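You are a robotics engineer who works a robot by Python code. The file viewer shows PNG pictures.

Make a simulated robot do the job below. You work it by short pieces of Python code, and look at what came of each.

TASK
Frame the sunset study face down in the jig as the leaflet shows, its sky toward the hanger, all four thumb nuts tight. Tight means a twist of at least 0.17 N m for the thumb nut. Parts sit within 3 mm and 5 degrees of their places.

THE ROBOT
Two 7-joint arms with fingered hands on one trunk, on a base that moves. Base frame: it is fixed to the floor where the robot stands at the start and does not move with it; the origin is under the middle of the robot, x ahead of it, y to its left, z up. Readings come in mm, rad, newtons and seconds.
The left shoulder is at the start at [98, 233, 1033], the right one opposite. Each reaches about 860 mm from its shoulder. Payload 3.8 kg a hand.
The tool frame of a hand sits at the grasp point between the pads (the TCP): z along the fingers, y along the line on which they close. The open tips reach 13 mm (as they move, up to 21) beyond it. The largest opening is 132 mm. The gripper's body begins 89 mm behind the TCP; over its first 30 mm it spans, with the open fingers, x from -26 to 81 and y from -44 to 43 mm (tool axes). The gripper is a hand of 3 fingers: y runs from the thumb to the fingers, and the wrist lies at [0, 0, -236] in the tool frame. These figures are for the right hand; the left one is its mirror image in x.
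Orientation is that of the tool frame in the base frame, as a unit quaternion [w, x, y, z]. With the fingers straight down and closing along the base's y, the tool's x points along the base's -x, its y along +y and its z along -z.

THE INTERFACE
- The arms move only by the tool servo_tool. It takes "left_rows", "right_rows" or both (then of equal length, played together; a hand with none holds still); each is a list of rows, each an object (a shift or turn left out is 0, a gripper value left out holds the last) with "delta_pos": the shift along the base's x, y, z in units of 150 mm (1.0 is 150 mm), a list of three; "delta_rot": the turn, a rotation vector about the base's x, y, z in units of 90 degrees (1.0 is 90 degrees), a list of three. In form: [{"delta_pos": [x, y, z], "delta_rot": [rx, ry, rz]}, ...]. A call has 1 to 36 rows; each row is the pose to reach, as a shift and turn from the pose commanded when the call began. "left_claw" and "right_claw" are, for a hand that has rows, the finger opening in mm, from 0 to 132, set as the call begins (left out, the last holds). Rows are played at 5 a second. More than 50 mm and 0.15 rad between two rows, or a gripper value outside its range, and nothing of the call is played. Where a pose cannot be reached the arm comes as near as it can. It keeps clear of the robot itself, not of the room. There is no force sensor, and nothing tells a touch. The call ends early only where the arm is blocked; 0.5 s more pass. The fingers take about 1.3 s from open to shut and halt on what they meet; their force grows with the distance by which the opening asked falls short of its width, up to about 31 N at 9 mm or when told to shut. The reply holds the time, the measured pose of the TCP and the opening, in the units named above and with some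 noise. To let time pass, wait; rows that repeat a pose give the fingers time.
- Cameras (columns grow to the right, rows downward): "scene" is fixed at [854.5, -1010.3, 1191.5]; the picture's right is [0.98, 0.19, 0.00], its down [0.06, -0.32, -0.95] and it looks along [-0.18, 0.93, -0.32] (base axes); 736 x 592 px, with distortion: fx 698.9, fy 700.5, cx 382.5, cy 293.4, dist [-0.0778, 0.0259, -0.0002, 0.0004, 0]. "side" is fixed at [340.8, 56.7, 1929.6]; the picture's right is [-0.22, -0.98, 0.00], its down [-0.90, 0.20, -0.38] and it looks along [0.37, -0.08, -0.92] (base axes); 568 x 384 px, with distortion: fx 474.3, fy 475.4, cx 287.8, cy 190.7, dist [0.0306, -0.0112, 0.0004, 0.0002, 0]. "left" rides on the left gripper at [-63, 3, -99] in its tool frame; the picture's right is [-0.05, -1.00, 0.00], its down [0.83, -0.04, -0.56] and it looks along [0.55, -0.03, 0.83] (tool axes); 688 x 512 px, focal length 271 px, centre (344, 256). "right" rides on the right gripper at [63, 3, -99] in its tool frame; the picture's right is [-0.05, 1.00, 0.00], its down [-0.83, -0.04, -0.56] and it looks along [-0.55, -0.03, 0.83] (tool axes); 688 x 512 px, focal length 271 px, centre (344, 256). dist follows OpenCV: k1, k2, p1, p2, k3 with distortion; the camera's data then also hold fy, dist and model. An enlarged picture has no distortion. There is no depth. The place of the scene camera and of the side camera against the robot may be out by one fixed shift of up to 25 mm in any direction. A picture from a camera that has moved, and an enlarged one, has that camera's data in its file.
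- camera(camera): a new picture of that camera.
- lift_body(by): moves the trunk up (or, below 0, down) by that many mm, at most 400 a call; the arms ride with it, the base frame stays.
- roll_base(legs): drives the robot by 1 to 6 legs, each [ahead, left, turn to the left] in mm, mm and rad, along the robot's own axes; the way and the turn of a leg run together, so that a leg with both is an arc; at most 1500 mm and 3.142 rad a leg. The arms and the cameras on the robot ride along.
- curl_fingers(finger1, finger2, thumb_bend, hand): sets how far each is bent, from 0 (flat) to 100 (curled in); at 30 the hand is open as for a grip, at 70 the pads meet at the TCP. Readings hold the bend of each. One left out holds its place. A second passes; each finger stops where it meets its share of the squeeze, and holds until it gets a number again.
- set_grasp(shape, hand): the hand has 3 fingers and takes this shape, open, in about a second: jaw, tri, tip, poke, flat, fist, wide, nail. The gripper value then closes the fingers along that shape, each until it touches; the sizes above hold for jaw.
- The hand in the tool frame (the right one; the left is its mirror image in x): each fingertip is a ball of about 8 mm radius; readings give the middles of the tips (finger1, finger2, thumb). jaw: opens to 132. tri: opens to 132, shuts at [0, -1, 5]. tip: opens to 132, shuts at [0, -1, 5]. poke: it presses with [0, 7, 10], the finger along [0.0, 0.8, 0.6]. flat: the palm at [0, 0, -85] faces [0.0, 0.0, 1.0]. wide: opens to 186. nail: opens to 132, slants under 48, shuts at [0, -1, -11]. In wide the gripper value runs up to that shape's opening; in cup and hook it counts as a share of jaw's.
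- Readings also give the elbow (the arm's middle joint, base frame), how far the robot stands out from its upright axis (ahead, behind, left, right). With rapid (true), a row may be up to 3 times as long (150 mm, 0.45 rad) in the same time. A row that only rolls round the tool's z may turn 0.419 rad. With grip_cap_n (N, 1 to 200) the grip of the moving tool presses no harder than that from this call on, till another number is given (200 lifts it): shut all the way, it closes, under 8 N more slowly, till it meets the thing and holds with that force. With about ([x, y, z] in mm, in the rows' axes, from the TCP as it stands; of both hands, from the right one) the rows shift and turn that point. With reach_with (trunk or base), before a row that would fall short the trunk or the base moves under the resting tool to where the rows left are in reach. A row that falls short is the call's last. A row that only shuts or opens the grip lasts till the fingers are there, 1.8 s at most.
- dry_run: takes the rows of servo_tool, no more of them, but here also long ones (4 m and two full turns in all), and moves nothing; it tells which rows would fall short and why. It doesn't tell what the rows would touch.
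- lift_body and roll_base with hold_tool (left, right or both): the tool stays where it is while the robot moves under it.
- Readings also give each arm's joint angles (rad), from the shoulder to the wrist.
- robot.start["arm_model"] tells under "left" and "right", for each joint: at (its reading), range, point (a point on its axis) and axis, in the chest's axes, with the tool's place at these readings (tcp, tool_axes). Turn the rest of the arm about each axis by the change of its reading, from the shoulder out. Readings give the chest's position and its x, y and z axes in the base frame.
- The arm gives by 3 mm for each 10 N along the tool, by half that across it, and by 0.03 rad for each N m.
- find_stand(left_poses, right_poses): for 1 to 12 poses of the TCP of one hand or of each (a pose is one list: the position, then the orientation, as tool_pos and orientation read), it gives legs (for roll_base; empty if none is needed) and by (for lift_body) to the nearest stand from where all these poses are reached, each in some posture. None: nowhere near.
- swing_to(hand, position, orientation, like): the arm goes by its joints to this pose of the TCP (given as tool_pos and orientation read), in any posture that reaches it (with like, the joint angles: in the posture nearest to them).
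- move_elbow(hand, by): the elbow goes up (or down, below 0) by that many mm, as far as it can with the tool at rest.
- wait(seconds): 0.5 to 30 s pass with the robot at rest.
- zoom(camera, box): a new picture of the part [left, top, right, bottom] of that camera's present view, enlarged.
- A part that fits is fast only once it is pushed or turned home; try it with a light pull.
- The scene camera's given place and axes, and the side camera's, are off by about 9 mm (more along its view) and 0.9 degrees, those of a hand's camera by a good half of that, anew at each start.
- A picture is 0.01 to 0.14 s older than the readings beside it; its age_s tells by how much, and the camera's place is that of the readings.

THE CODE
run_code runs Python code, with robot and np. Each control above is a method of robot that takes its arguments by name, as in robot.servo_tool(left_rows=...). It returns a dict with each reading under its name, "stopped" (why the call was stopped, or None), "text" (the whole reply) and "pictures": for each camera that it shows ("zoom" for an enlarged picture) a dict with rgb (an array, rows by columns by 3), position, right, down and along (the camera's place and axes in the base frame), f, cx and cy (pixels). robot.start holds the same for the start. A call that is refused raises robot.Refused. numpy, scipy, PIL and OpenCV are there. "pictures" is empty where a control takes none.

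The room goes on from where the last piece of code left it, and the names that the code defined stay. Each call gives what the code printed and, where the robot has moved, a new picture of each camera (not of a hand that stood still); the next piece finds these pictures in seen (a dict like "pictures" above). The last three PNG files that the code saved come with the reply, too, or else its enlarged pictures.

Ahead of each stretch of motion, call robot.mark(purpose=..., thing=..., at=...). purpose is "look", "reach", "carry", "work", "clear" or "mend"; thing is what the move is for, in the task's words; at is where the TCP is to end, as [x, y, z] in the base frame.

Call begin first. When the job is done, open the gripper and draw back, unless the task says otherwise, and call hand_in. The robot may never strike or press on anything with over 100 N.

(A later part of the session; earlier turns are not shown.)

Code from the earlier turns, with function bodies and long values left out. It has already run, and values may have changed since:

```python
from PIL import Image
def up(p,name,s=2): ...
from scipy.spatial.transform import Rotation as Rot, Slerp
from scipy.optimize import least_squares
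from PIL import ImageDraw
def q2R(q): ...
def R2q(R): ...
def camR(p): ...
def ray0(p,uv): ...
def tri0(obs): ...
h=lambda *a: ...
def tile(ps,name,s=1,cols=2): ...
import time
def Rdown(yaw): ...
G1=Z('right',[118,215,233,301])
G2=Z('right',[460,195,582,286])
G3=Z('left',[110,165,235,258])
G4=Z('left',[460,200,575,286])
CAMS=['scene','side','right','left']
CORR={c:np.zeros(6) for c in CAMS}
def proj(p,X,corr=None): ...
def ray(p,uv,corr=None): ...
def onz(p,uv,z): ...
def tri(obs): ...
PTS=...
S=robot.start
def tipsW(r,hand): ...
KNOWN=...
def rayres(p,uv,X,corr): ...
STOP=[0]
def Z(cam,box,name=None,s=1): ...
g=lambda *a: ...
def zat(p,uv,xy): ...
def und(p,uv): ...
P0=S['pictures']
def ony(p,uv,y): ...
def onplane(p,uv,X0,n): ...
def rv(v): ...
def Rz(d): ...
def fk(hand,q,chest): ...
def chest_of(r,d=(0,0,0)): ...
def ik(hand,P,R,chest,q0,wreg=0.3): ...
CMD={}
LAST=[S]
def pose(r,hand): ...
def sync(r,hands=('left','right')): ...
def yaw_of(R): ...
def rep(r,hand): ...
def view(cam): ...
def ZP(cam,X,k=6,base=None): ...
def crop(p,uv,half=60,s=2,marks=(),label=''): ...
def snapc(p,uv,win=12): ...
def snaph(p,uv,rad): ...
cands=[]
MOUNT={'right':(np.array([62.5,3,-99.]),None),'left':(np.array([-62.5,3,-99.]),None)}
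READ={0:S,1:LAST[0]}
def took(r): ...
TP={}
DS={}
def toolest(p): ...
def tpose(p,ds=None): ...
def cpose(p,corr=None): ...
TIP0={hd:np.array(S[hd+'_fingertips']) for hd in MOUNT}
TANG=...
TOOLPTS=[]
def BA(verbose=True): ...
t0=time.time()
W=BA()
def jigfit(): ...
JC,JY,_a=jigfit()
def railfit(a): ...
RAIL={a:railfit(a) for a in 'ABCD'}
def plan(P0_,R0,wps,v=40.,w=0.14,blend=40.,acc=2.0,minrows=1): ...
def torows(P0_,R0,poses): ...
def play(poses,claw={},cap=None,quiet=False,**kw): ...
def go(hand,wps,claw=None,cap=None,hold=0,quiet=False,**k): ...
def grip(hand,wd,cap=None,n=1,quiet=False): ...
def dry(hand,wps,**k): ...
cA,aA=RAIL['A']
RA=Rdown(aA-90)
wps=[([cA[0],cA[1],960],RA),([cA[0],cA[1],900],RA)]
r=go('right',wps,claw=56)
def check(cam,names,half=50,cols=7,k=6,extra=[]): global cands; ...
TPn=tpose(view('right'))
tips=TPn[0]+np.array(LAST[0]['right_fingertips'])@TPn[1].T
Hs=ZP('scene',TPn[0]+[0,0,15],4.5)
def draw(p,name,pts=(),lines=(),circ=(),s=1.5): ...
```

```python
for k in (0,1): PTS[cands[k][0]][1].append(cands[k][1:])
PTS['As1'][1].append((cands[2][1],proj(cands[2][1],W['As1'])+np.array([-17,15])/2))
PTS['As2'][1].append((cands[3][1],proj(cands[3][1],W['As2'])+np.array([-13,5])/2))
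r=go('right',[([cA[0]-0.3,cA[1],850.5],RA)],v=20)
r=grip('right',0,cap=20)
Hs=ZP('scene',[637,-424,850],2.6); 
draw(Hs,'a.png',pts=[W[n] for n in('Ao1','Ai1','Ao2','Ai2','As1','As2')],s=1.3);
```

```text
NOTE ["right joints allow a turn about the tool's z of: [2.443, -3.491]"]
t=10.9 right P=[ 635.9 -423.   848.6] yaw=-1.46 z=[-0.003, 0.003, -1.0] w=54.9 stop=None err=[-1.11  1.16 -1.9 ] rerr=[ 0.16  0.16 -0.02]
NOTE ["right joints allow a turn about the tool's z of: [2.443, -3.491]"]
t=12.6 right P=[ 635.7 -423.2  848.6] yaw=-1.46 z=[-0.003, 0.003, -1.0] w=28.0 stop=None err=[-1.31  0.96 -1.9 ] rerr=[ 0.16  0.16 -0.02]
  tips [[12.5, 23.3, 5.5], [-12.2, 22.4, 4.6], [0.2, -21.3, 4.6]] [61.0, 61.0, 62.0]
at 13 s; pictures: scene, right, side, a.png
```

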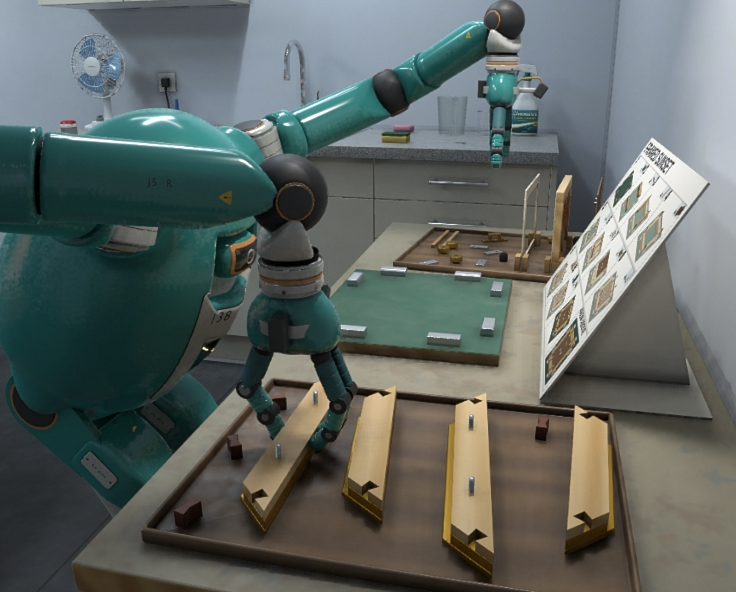

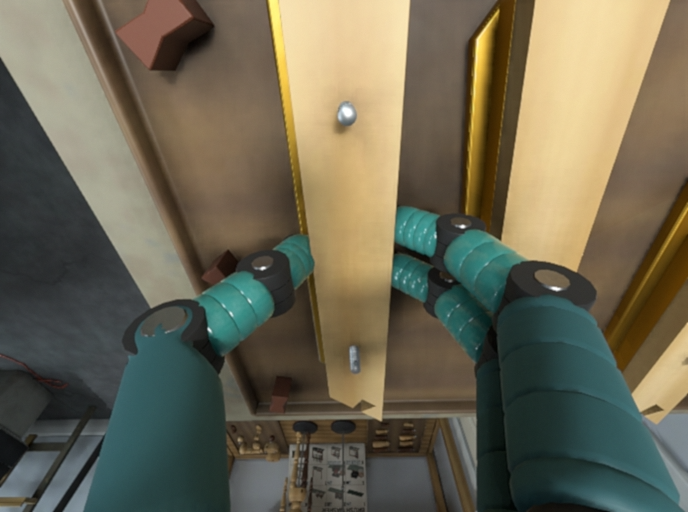

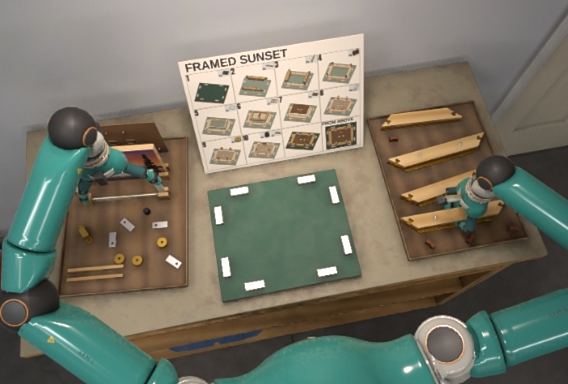

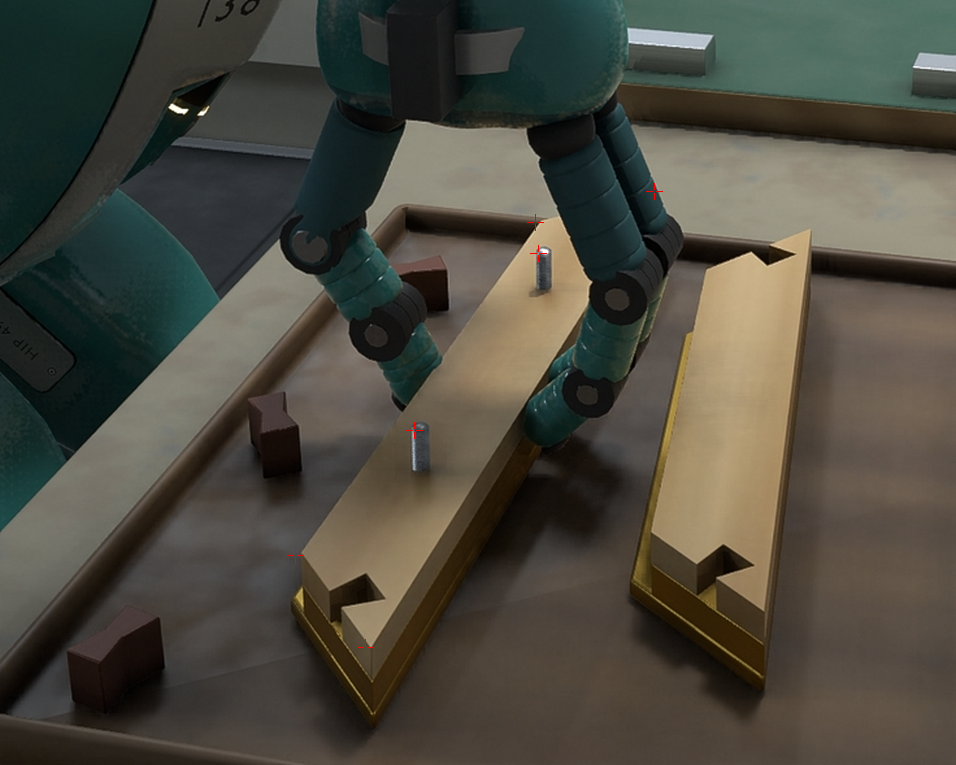

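```python
def JW(x,y,z=0.): 
    v=Rz(JY)@np.array([x,y,0.]); return np.array([JC[0]+v[0],JC[1]+v[1],z])
def toJ(X): 
    v=(np.array(X)-JC)@Rz(JY); v[...,2]=np.array(X)[...,2]; return v
ZJ=838.1
def railpoly(L):
    w=16.4; e=L/2; s=np.sqrt(.5); pts=[]
    def pocket(sg):
        c=np.array([0,sg*(e-w)]); t=np.array([s,sg*s]); n=np.array([s,-sg*s])  # t toward outer tip, n into the rail
        return [c-4.2*t,c-6.3*t+11*n,c+6.3*t+11*n,c+4.2*t]
    pts=[np.array([w,-e]),np.array([w,e])]+pocket(1)[::-1]+[np.array([-w,e-2*w]),np.array([-w,-e+2*w])]+pocket(-1)
    return np.array([[a,b,0] for a,b in pts])
def samples(poly,step=3.,closed=True,trim=1.):
    X=[];T=[]; n=len(poly)
    for i in range(n if closed else n-1):
        a,b=poly[i],poly[(i+1)%n]; L=np.linalg.norm(b-a); 
        if L<2*trim+.1: ts=[L/2]
        else: ts=np.linspace(trim,L-trim,max(2,int(L/step)))
        for t in ts: X.append(a+(b-a)*t/L); T.append((b-a)/L)
    return np.array(X),np.array(T)
from scipy.ndimage import map_coordinates,gaussian_filter
def img(p):
    if '_f' not in p: p['_f']=gaussian_filter(p['rgb'].astype(np.float32),(0.8,0.8,0))
    return p['_f']
def samp(p,uv):
    f=img(p); return np.stack([map_coordinates(f[...,c],[uv[...,1]-.5,uv[...,0]-.5],order=1,mode='nearest') for c in range(3)],-1)
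iswood=lambda c:(c[...,0]>c[...,1]*1.08)&(c[...,1]>c[...,2]*1.1)&(c[...,0]>105)
isteal=lambda c:(c[...,1]>c[...,0]*1.45)&(c[...,2]>c[...,0]*1.4)
def findedges(p,X,T,N,rng,test=None,thr=5):
    """X points, T tangents, N inward dirs (world). returns idx, uv, normal, mm per px"""
    o,Rc=cpose(p); dep=(X-o)@Rc[:,2]; uv=proj(p,X); t=proj(p,X+T*.2)-uv; t/=np.linalg.norm(t,axis=1)[:,None]+1e-9
    n=np.stack([-t[:,1],t[:,0]],1); n*=np.sign(np.sum(n*(proj(p,X+N*.2)-uv),1))[:,None]
    H,Wd=p['rgb'].shape[:2]; sc=dep/p['f']; out=[]
    for i in range(len(X)):
        if dep[i]<10: continue
        m=int(max(2.5,rng/sc[i]))+1; s=np.arange(-m-3,m+3.01,.5); q=uv[i]+s[:,None]*n[i]
        if q.min()<2 or q[:,0].max()>Wd-2 or q[:,1].max()>H-2: continue
        c=(samp(p,q)+samp(p,q+t[i]*1.5)+samp(p,q-t[i]*1.5))/3; gr=np.linalg.norm(c[2:]-c[:-2],axis=1); ss=s[1:-1]
        pk=[k for k in range(5,len(gr)-5) if gr[k]>=gr[k-1] and gr[k]>gr[k+1] and gr[k]>thr]
        if test is not None: pk=[k for k in pk if test(c[min(k+7,len(c)-1)],c[max(k-5,0)])]
        if not pk: continue
        k=max(pk,key=lambda k:gr[k]*np.exp(-.5*(ss[k]/m)**2)); d=.5*(gr[k-1]-gr[k+1])/(gr[k-1]-2*gr[k]+gr[k+1]+1e-9)
        out.append((i,uv[i]+(ss[k]+.5*d)*n[i],n[i],sc[i]))
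    return out
def fitobj(pics,Xo,To,No,P,R,dof=(1,1,1,1,1,1),rngs=(3,1.5,.7),test=None,prior=(5,.05),quiet=False,thr=5):
    dof=np.array(dof,bool); P=np.array(P,float); Pi,Ri=P.copy(),R.copy(); x=np.zeros(dof.sum())
    def ps(x):
        d=np.zeros(6); d[dof]=x; return Pi+d[:3],rv(d[3:]/100)@Ri
    for rng in rngs:
        P,R=ps(x); E=[findedges(p,P+Xo@R.T,To@R.T,No@R.T,rng,test,thr) for p in pics]
        E2=[(p,np.array([e[0] for e in ee]),np.array([e[1] for e in ee]),np.array([e[2] for e in ee]),np.array([e[3] for e in ee])) for p,ee in zip(pics,E) if ee]
        def res(x):
            P,R=ps(x); d=np.zeros(6); d[dof]=x
            return np.concatenate([np.sum((proj(p,P+Xo[i]@R.T)-u)*n,1)*sc/0.2 for p,i,u,n,sc in E2]+[d[:3]/prior[0],d[3:]/100/prior[1]])
        s=least_squares(res,x,loss='cauchy'); x=s.x
    if not quiet:
        k=0;msg=[]
        for p,i,u,n,sc in E2: msg.append(f"{p['cam']}:{len(i)}/{np.median(np.abs(s.fun[k:k+len(i)]))*.2:.2f}"); k+=len(i)
        print('fit',' '.join(msg))
    return ps(x)
def face(poly,step=3.,trim=1.):
    X,T=samples(poly,step,True,trim); ar=np.sum(poly[:,0]*np.roll(poly[:,1],-1)-poly[:,1]*np.roll(poly[:,0],-1))
    return X,T,np.cross([0,0,np.sign(ar)],T)
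woodtest=lambda ci,co: bool(iswood(ci)) and not isteal(co) and ci.sum()>co.sum()
def closed(poly,P,R): return np.vstack([poly,poly[:1]])@R.T+P
def ang(R): return np.array([np.degrees(np.arctan2(R[1,0],R[0,0])),np.degrees(R[0,2]),np.degrees(R[1,2])])
LONG=railpoly(267.2); SHORT=railpoly(217.2)
tgt=JW(92.1+.3,0); RT=Rdown(JY)
robot.mark(purpose='carry',thing='long rail',at=[tgt[0],tgt[1],860])
p0=CMD['right'][0]
r=go('right',[([p0[0],p0[1],915],None,25),([tgt[0]-1.5,tgt[1],915],RT),([tgt[0]-1.5,tgt[1],878],RT,20)],blend=30)
print(r['right_fingertips'])
```

```text
NOTE ["right joints allow a turn about the tool's z of: [1.745, -4.189]"]
t=16.4 right P=[783.1  -5.3 879.4] yaw=-1.46 z=[0.003, -0.003, -1.0] w=27.7 stop=None err=[ 0.55 -0.63  1.4 ] rerr=[-0.16 -0.16  0.09]
[[12.5, 23.3, 5.5], [-12.2, 22.4, 4.6], [0.2, -21.3, 4.6]]
at 16 s; pictures: scene, right, side
```

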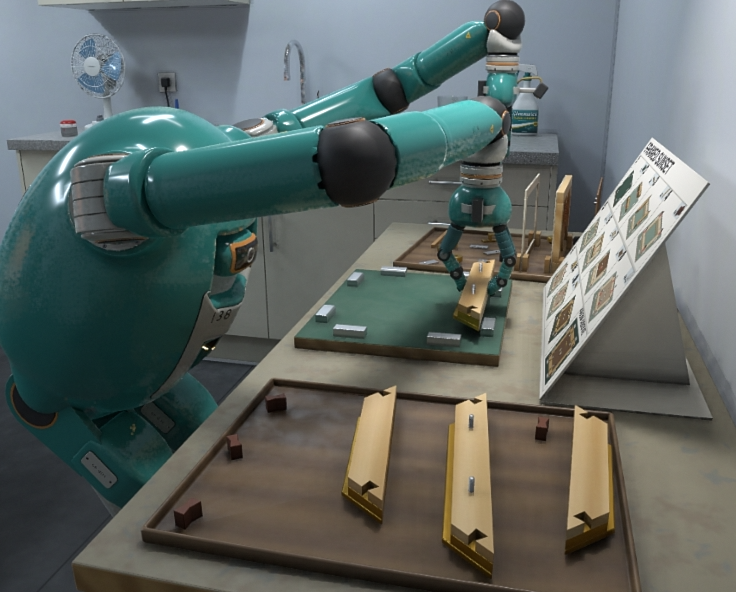

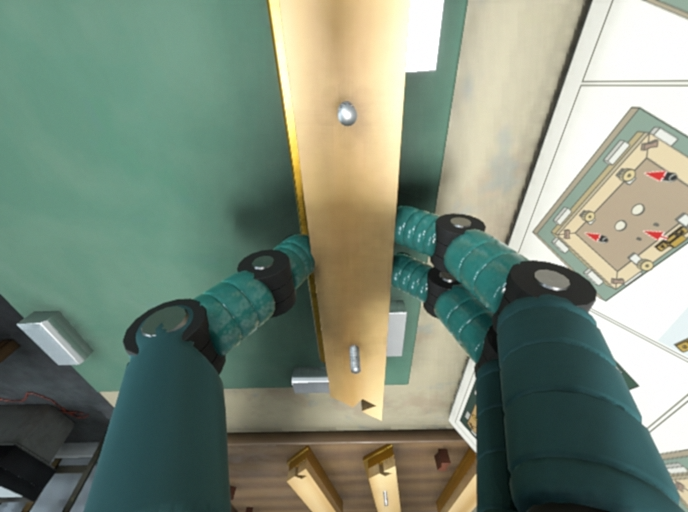

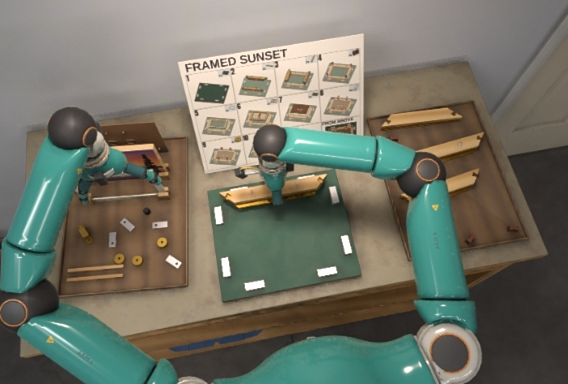

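```python
def railpics(P,R,L):
    ends=[P+R@np.array([0,s*(L/2-45),0]) for s in(-1,1)]
    return [ZP('scene',P,5.5)]+[ZP('side',e,6) for e in ends]
def railmeas(poly,P,R,show=True,dof=(1,1,1,1,1,1),rngs=(5,2.5,1.2,.6)):
    L=poly[1,1]*2; pics=railpics(P,R,L)
    P,R=fitobj(pics,*face(poly,2.),P,R,dof=dof,rngs=rngs,test=woodtest)
    if show: tile([draw(p,None,lines=[closed(poly,P,R)],s=1) for p in pics],'a.png',cols=3,s=.8)
    print('rail in jig',toJ(P),'yaw-JY, tilts',ang(R)-[JY,0,0]); return P,R
Pr,Rr=railmeas(LONG,JW(92.6,0,882),Rz(JY))
```

```text
fit scene:236/0.04 side:90/0.06 side:112/0.04
a.png cell 588 471
rail in jig [ 93.87  -0.52 882.31] yaw-JY, tilts [-0.03  0.97  0.07]
at 16 s; pictures: a.png
```

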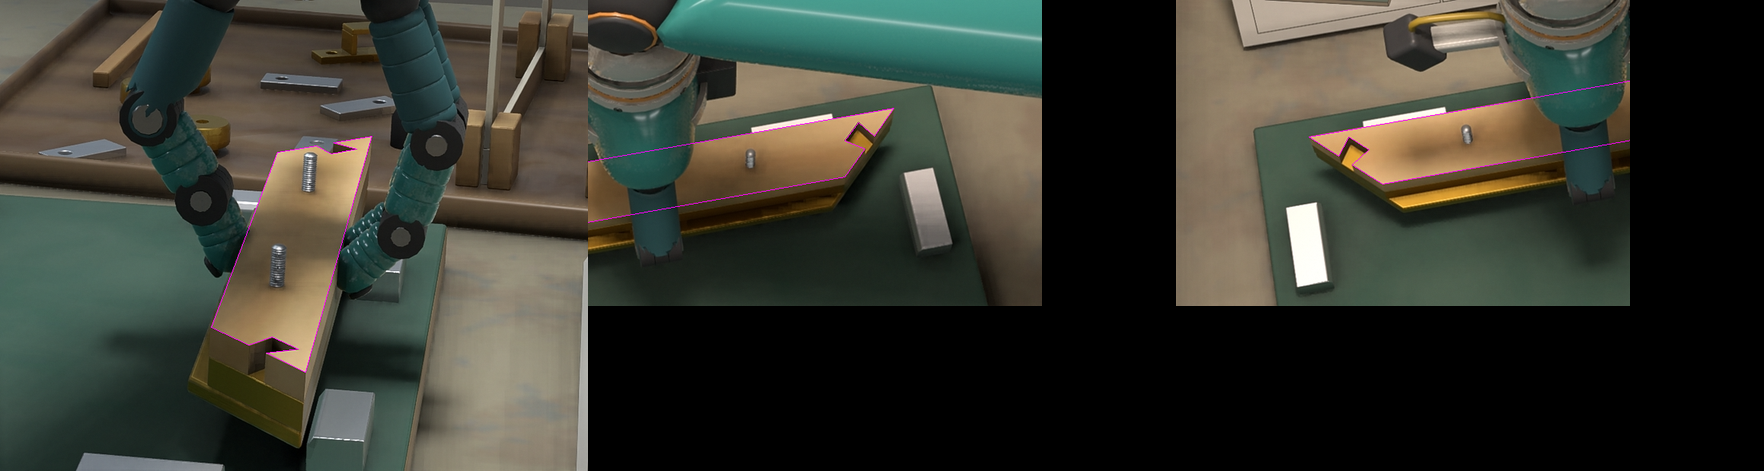

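```python
def corr_pose(hand,Pm,Rm,Pt,Rt):
    """tool pose that brings the held thing from (Pm,Rm) to (Pt,Rt)"""
    P,R=CMD[hand]; D=Rt@Rm.T; return Pt+D@(P-Pm),D@R
ZR=ZJ+24.0
Pn,Rn=corr_pose('right',Pr,Rr,JW(92.4,0,ZR-.2),Rz(JY))
r=go('right',[(Pn+[0,0,12],Rn,8),(Pn,Rn,6)],blend=3,acc=1)
Pr,Rr=railmeas(LONG,JW(92.4,0,ZR),Rz(JY),show=False)
```

```text
NOTE ["right joints allow a turn about the tool's z of: [1.745, -4.189]"]
t=17.6 right P=[781.5  -3.3 861.6] yaw=-1.46 z=[0.02, 0.003, -1.0] w=27.9 stop=None err=[0.33 0.81 4.05] rerr=[ 0.08 -0.17  0.07]
fit scene:236/0.04 side:91/0.06 side:110/0.05
rail in jig [ 91.84   0.37 864.89] yaw-JY, tilts [-0.07 -0.04 -0.02]
at 18 s; pictures: scene, right, side, 105_zoom.png, 107_zoom.png, 109_zoom.png
```

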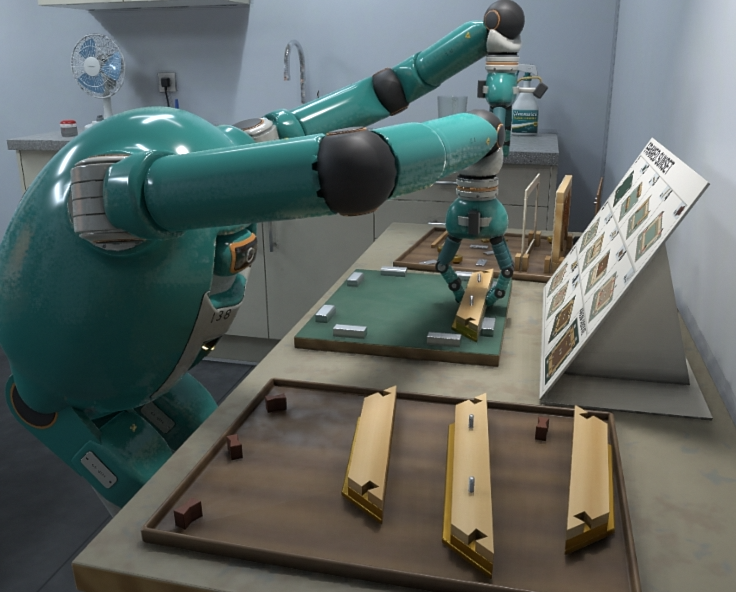

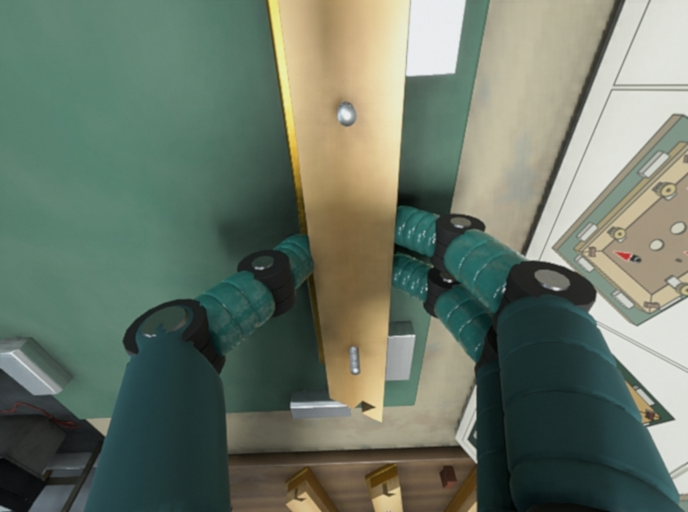

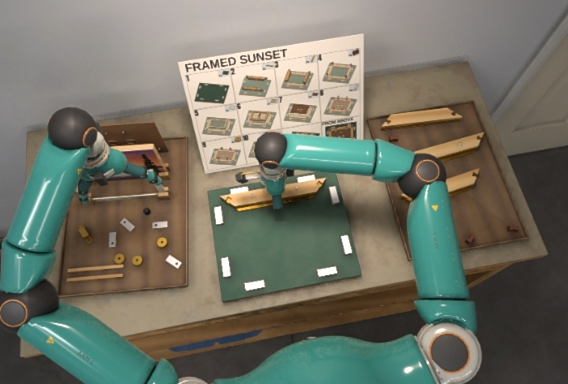

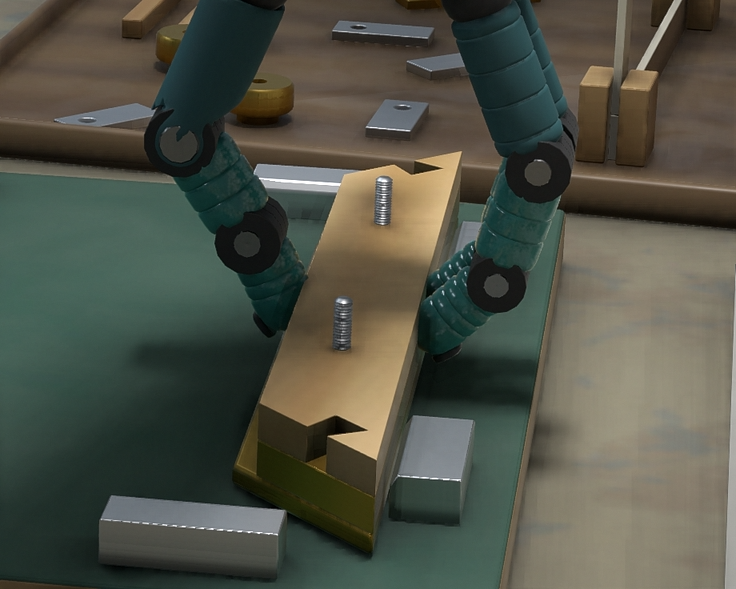

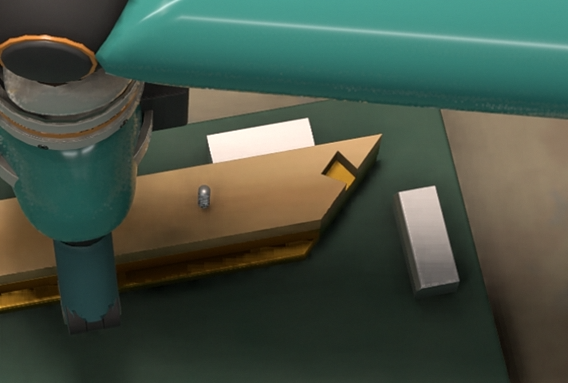

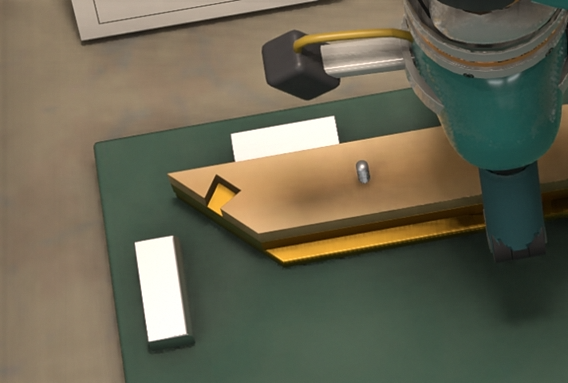

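```python
tip=Pr+Rr@LONG[0]; Hs=ZP('scene',tip-[10,0,15],9)
draw(Hs,'a.png',pts=[tip,tip-[0,0,24],[tip[0],tip[1],ZJ],W['F1a'],W['F1a']-[0,0,12.7],W['R2b'],W['R2b']-[0,0,12.7]],s=1.5);
```

```text
at 18 s; pictures: a.png
```

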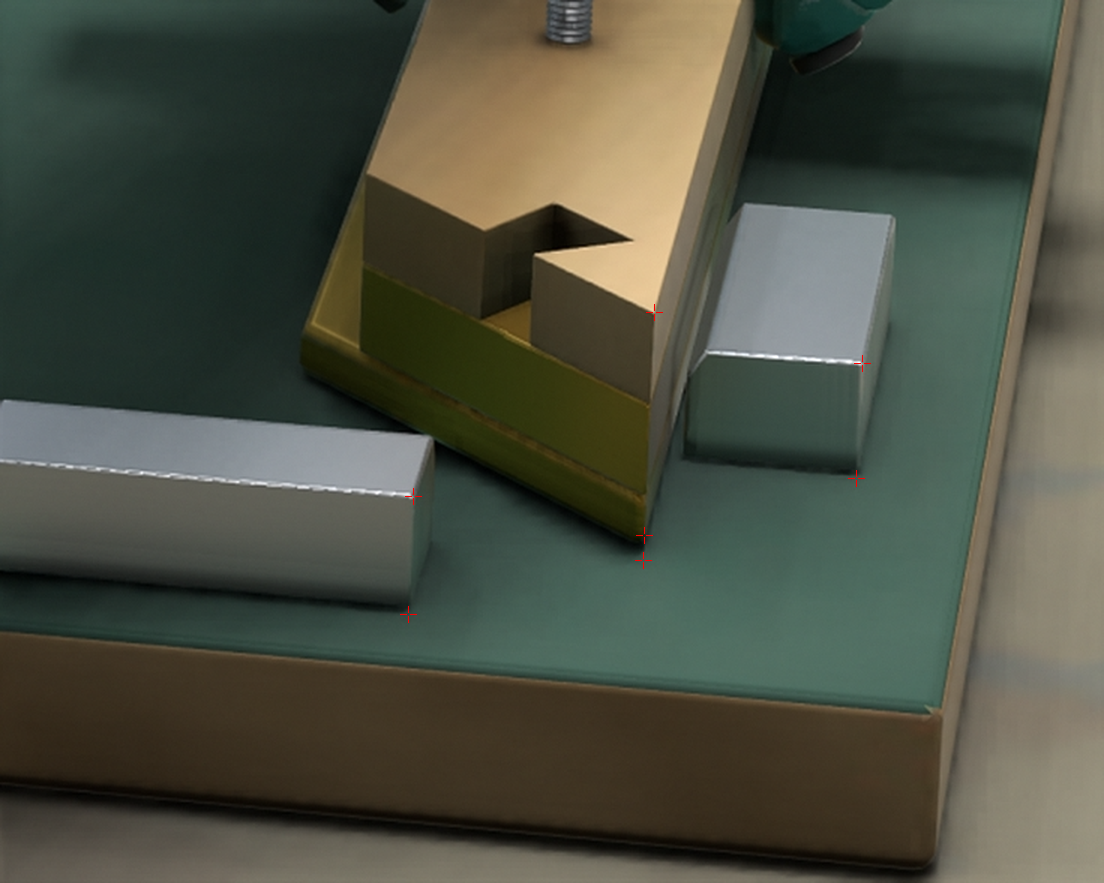

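```python
ZJ=838.8; ZR=864.85; ZT=825.8
robot.mark(purpose='clear',thing='long rail',at=[781,-4,910])
P,R=CMD['right']; r=play({'right':[(P+[0,0,1.5],R),(P+[0,0,2.5],R),(P+[0,0,2.5],R)]},{'right':54},quiet=True); print(r['right_grip_width'])
cC,aC=RAIL['C']; RC=Rdown(aC-90)
robot.mark(purpose='reach',thing='long rail',at=[cC[0],cC[1],850])
r=go('right',[([P[0],P[1],925],None,25),([cC[0]-.8,cC[1],925],RC),([cC[0]-.8,cC[1],850],RC,22)],blend=30)
Pf,Rf_=railmeas(LONG,Pr,Rr,show=False,dof=(1,1,1,0,0,1),rngs=(2,1,.5))
draw(ZP('scene',[cC[0],cC[1],850],3),'a.png',s=1);
```

```text
NOTE ["right joints allow a turn about the tool's z of: [1.745, -4.189]"]
51.6
NOTE ["right joints allow a turn about the tool's z of: [2.793, -3.142]"]
t=22.9 right P=[ 810.8 -442.8  848.5] yaw=4.78 z=[0.003, -0.003, -1.0] w=53.3 stop=None err=[-0.86 -0.77 -1.5 ] rerr=[-0.16 -0.17  0.1 ]
fit side:156/0.02 side:156/0.02
rail in jig [ 91.2    0.45 866.54] yaw-JY, tilts [-0.06 -0.04 -0.02]
at 23 s; pictures: scene, right, side, a.png
```

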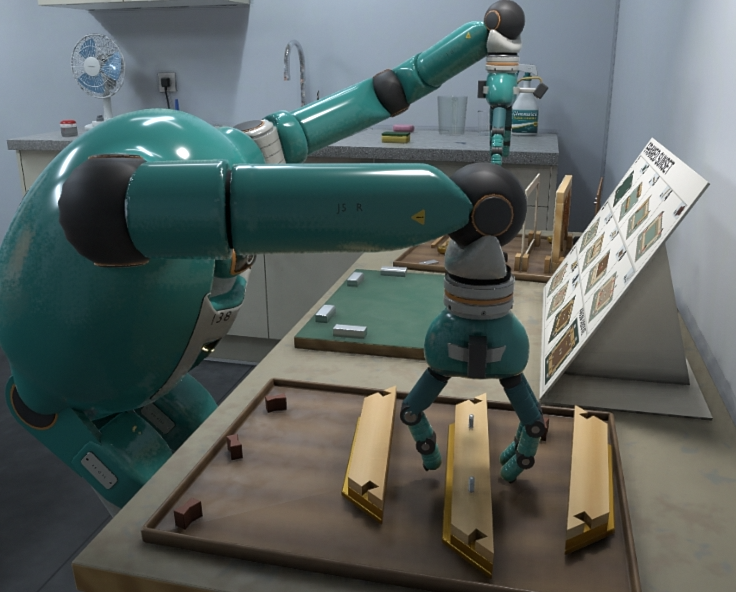

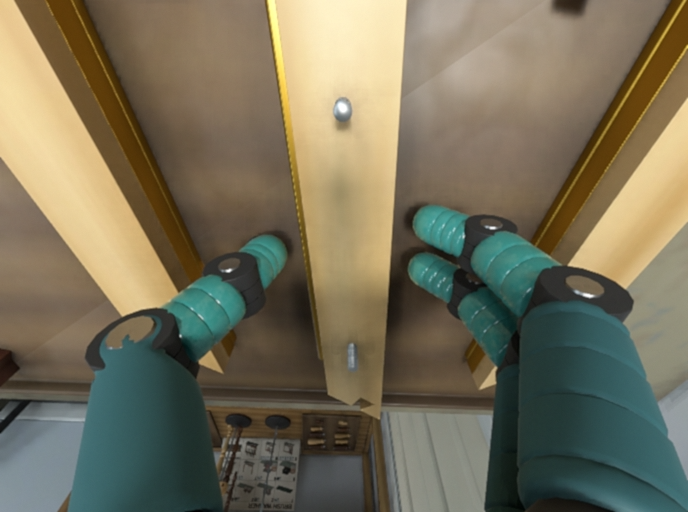

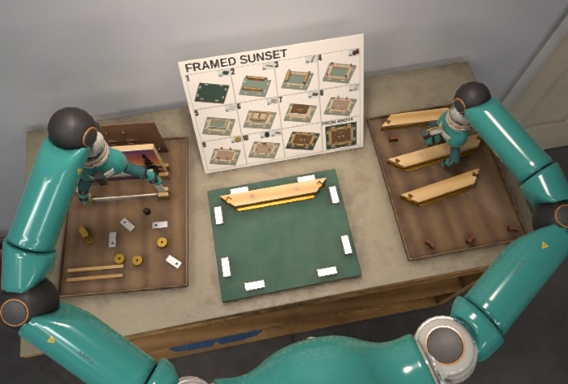

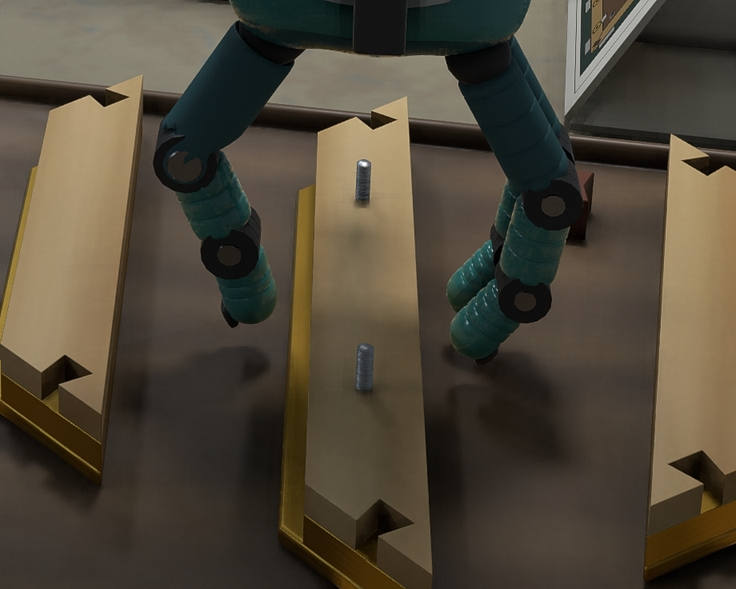

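```python
r=grip('right',0,cap=20)
tgt=JW(-92.9,0.4); RT=Rdown(180+JY); p0=CMD['right'][0]
mid=(p0+tgt)/2
wps=[([p0[0],p0[1],915],None,25),([mid[0],mid[1],915],Rdown(92)),([tgt[0]+1,tgt[1],915],RT),([tgt[0]+1,tgt[1],880],RT,20)]
dry('right',wps,blend=30)
robot.mark(purpose='carry',thing='long rail',at=[tgt[0],tgt[1],862])
r=go('right',wps,blend=30)
Pr,Rr=railmeas(LONG,JW(-92.9,0.4,883),Rz(JY+180))
```

```text
NOTE ["right joints allow a turn about the tool's z of: [2.793, -3.142]"]
t=24.6 right P=[ 810.8 -442.8  848.4] yaw=4.78 z=[0.004, -0.001, -1.0] w=29.7 stop=None err=[-0.86 -0.77 -1.6 ] rerr=[-0.07 -0.25  0.1 ]
  tips [[11.9, 22.0, 4.6], [-11.4, 22.2, 5.4], [0.3, -23.7, 2.8]] [62.0, 62.0, 61.0]
27 every row is in reach
right fingertips at the last pose, as now bent (base frame): [[577.0, -11.0, 875.0], [578.0, 13.0, 875.0], [623.0, 0.0, 877.0]]
NOTE ["right joints allow a turn about the tool's z of: [4.363, -1.745]"]
t=30.4 right P=[599.    0.5 880. ] yaw=178.38 z=[0.0, 0.003, -1.0] w=29.3 stop=None err=[-0.83 -0.24  0.  ] rerr=[ 0.16 -0.   -0.07]
fit scene:159/0.04 side:120/0.14 side:114/0.07
a.png cell 588 471
rail in jig [-91.1   -0.34 883.15] yaw-JY, tilts [179.97  -1.13  -0.24]
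at 30 s; pictures: scene, right, side, a.png
```

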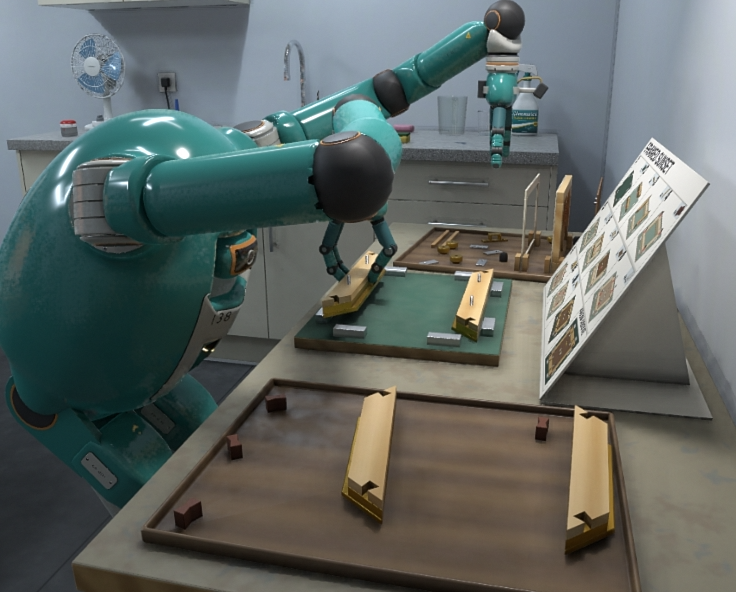

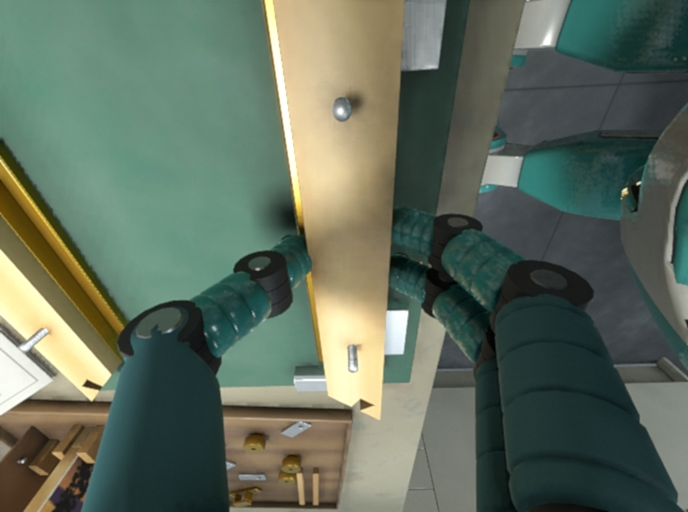

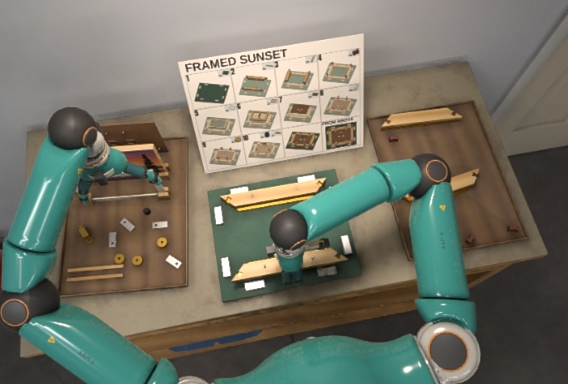

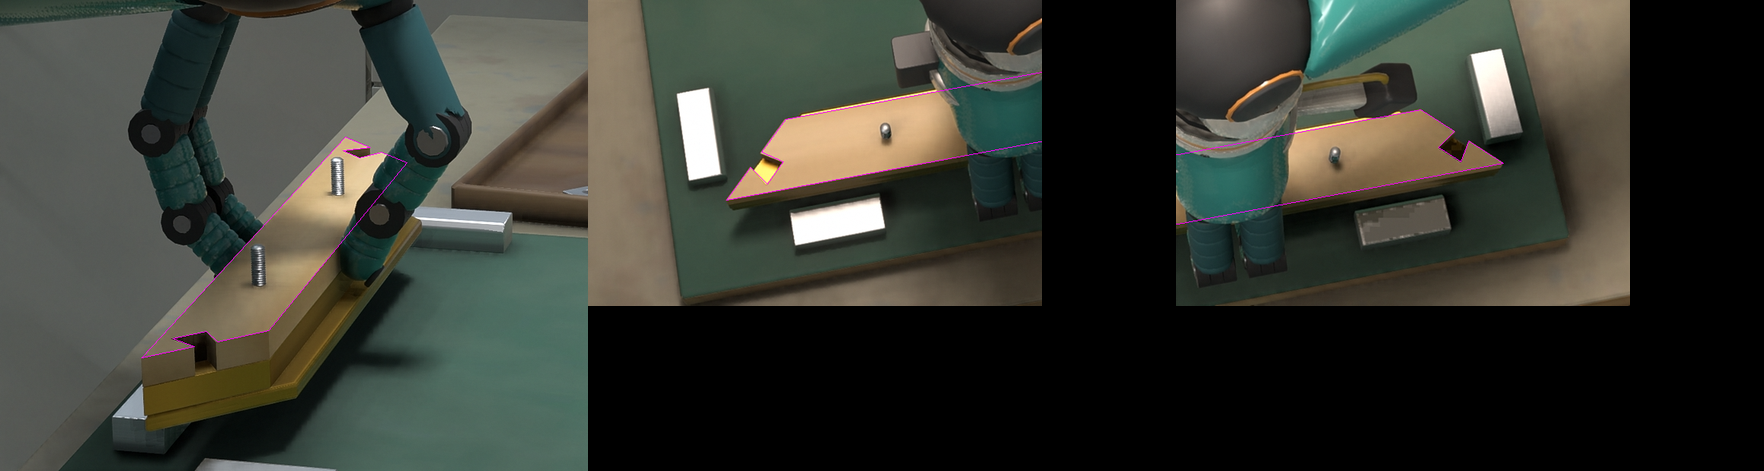

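```python
import builtins
_play=play
def play(poses,claw={},cap=None,quiet=False,**kw):
    N=max(len(p) for p in poses.values()); poses={k:p+[p[-1]]*(N-len(p)) for k,p in poses.items()}
    for s in range(0,N,36):
        a=dict(kw)
        for hd,p in poses.items():
            a[hd+'_rows']=torows(*CMD[hd],p[s:s+36])
            if s==0 and claw.get(hd) is not None: a[hd+'_claw']=float(claw[hd])
        if cap is not None and s==0: a['grip_cap_n']=cap
        r=took(robot.servo_tool(**a))
        for hd,p in poses.items(): CMD[hd]=p[s:s+36][-1]
        extra=[l for l in r['text'].split('\n') if not any(l.startswith(k) for k in('t:','left_','right_','trunk travel','robot x','stands out','chest ')) and 'joints allow a turn' not in l]
        if extra: print('NOTE',extra)
        if r['stopped'] or any('measured one' in l for l in extra):
            for hd in poses: rep(r,hd)
            sync(r,poses.keys()); raise RuntimeError('stopped: '+str(r['stopped']))
    if not quiet:
        for hd in poses: rep(r,hd)
    return r
def dot(): Image.new('RGB',(8,8)).save('dot.png')
Pn,Rn=corr_pose('right',Pr,Rr,JW(-93.0,0.4,ZR-.3),Rz(JY+180))
r=go('right',[(Pn+[0,0,12],Rn,8),(Pn,Rn,6)],blend=3,acc=1)
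Pr,Rr=railmeas(LONG,JW(-93,0.4,ZR),Rz(JY+180),show=False); dot()
```

```text
t=31.5 right P=[598.3   1.5 862.3] yaw=178.38 z=[-0.016, 0.002, -1.0] w=29.3 stop=None err=[ 0.41 -0.02  0.88] rerr=[ 0.33 -0.24 -0.1 ]
fit scene:154/0.04 side:119/0.06 side:106/0.08
rail in jig [-92.65   0.88 865.28] yaw-JY, tilts [179.94  -0.4   -0.12]
at 32 s; pictures: scene, right, side, dot.png
```

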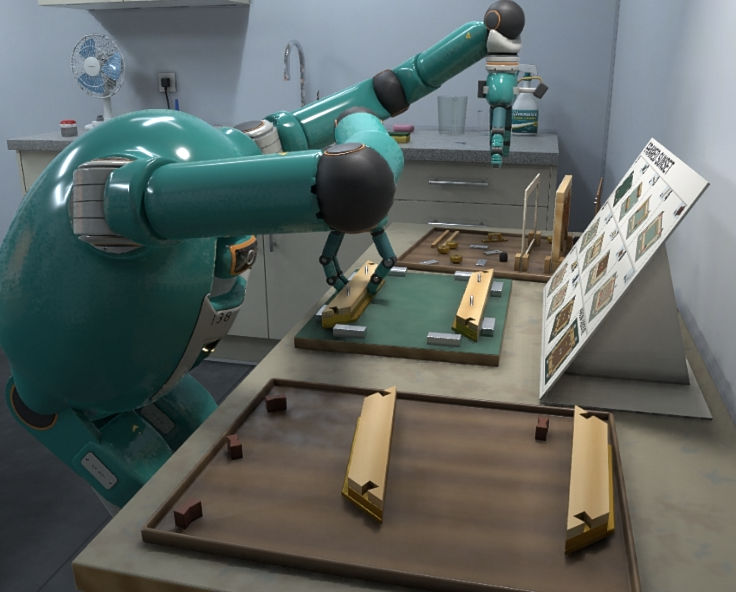

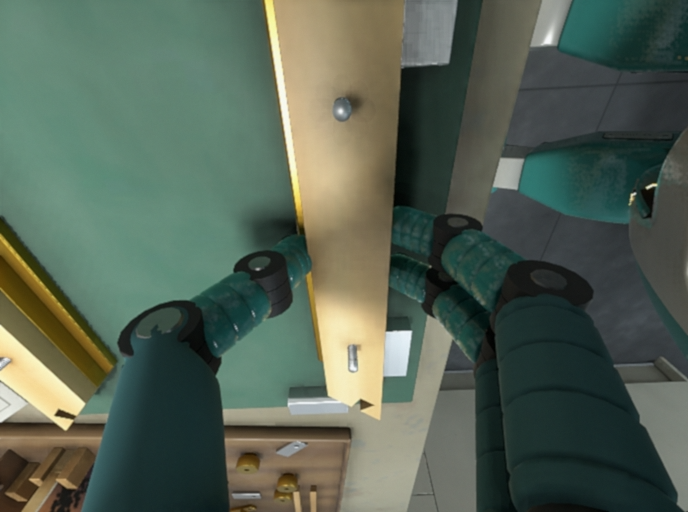

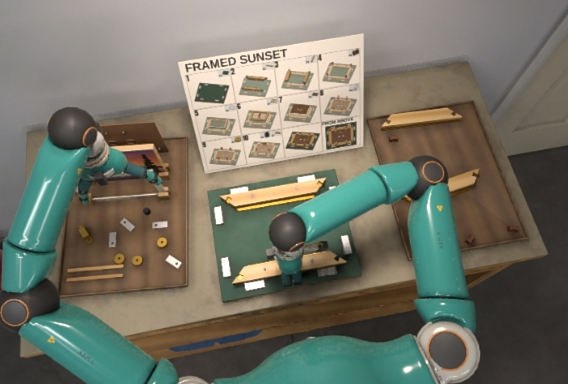

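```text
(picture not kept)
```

```python
P,R=CMD['right']; P=P+[-.45,-.4,-.4]; r=play({'right':[(P,R)]},quiet=True)
def release(hand,wd,n=3,dz=0.):
    P,R=CMD[hand]; r=play({hand:[(P+[0,0,dz],R)]*n},{hand:wd},quiet=True); print('open',r[hand+'_grip_width']); return r
robot.mark(purpose='clear',thing='long rail',at=[598,1,915])
release('right',54)
cB,aB=RAIL['B']; RB=Rdown(aB+90)
wps=[([P[0],P[1],925],None,25),([cB[0],cB[1],925],RB),([cB[0],cB[1],850],RB,22)]
dry('right',wps,blend=30)
robot.mark(purpose='reach',thing='short rail',at=[cB[0],cB[1],850])
r=go('right',wps,blend=30)
def flatrail(poly,x,y,yaw):
    return railmeas(poly,JW(x,y,ZR),Rz(JY+yaw),show=False,dof=(1,1,0,0,0,1),rngs=(2,1,.5))
RN=flatrail(LONG,-93,.5,180); RF=flatrail(LONG,92,.4,0); dot()
```

```text
open 53.4
18 every row is in reach
right fingertips at the last pose, as now bent (base frame): [[681.0, -435.0, 845.0], [678.0, -411.0, 845.0], [749.0, -414.0, 846.0]]
t=37.4 right P=[ 712.4 -419.1  848.1] yaw=-172.78 z=[-0.006, 0.002, -1.0] w=53.6 stop=None err=[-1.91 -0.31 -1.9 ] rerr=[0.14 0.33 0.06]
fit scene:49/0.10 side:164/0.08 side:165/0.08
rail in jig [-92.79   0.88 864.85] yaw-JY, tilts [179.99   0.     0.  ]
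fit scene:295/0.05 side:156/0.08 side:156/0.05
rail in jig [ 91.83   0.39 864.85] yaw-JY, tilts [-0.08  0.    0.  ]
at 37 s; pictures: scene, right, side, dot.png
```

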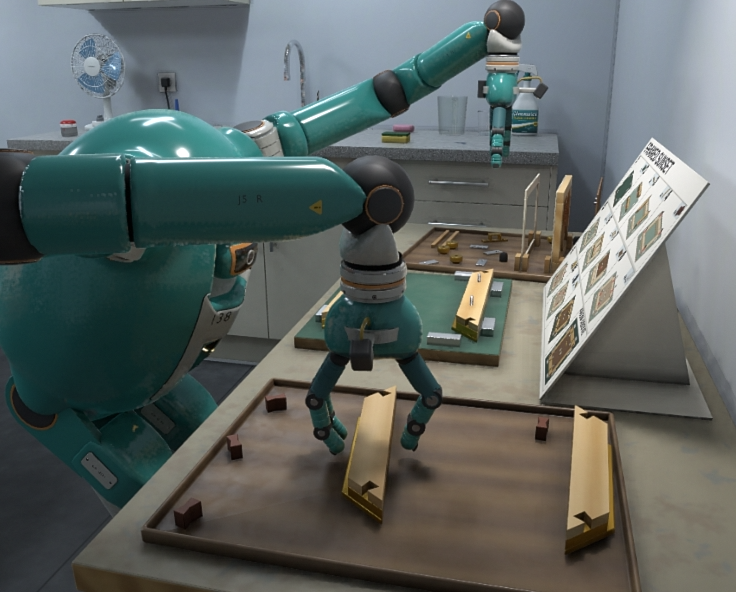

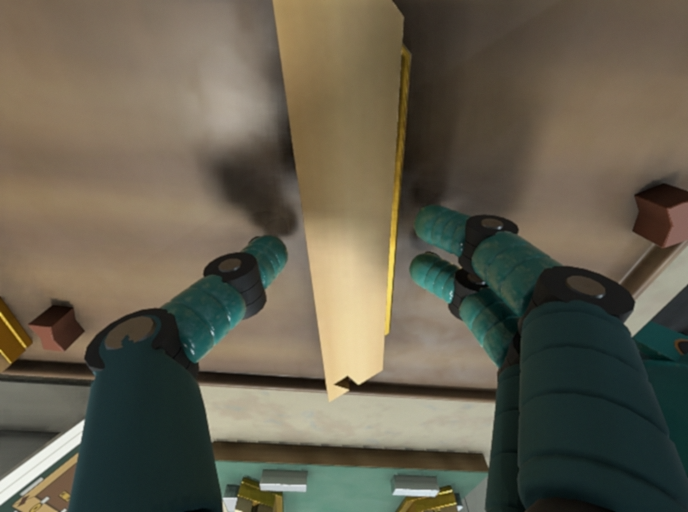

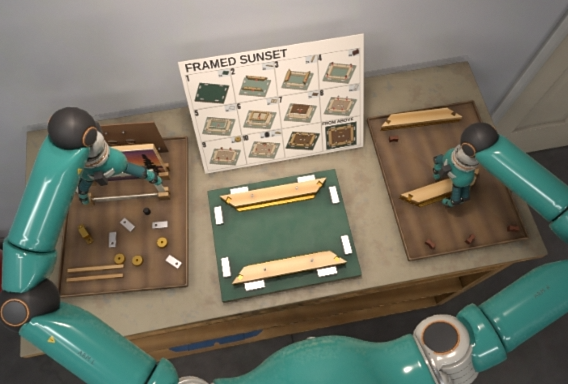

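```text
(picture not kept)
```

```python
r=grip('right',0,cap=20)
FC=np.array([-0.48,0.64])
tgt=JW(FC[0],FC[1]-117.2-1.2); RT=Rdown(90+JY); p0=CMD['right'][0]
wps=[([p0[0],p0[1],915],None,25),([tgt[0],tgt[1]+1.5,915],RT),([tgt[0],tgt[1]+1.5,892],RT,20)]
robot.mark(purpose='carry',thing='short rail',at=[tgt[0],tgt[1],862])
r=go('right',wps,blend=30)
Pr,Rr=railmeas(SHORT,JW(FC[0],FC[1]-118.4,896),Rz(JY-90))
```

```text
t=38.9 right P=[ 712.4 -419.4  848. ] yaw=-172.78 z=[-0.006, 0.002, -1.0] w=29.4 stop=None err=[-1.91 -0.61 -2.  ] rerr=[0.14 0.33 0.06]
  tips [[11.4, 20.8, 4.7], [-12.7, 21.3, 4.9], [0.2, -22.2, 3.9]] [62.0, 62.0, 61.0]
t=42.9 right P=[ 688.4 -117.4  891.5] yaw=88.51 z=[0.006, 0.004, -1.0] w=29.4 stop=None err=[ 0.38  0.98 -0.5 ] rerr=[ 0.22 -0.35  0.06]
fit scene:160/0.02 side:62/0.06 side:20/0.06
a.png cell 588 471
rail in jig [   1.3  -116.1   894.31] yaw-JY, tilts [-89.74   0.39   0.47]
at 43 s; pictures: scene, right, side, a.png
```

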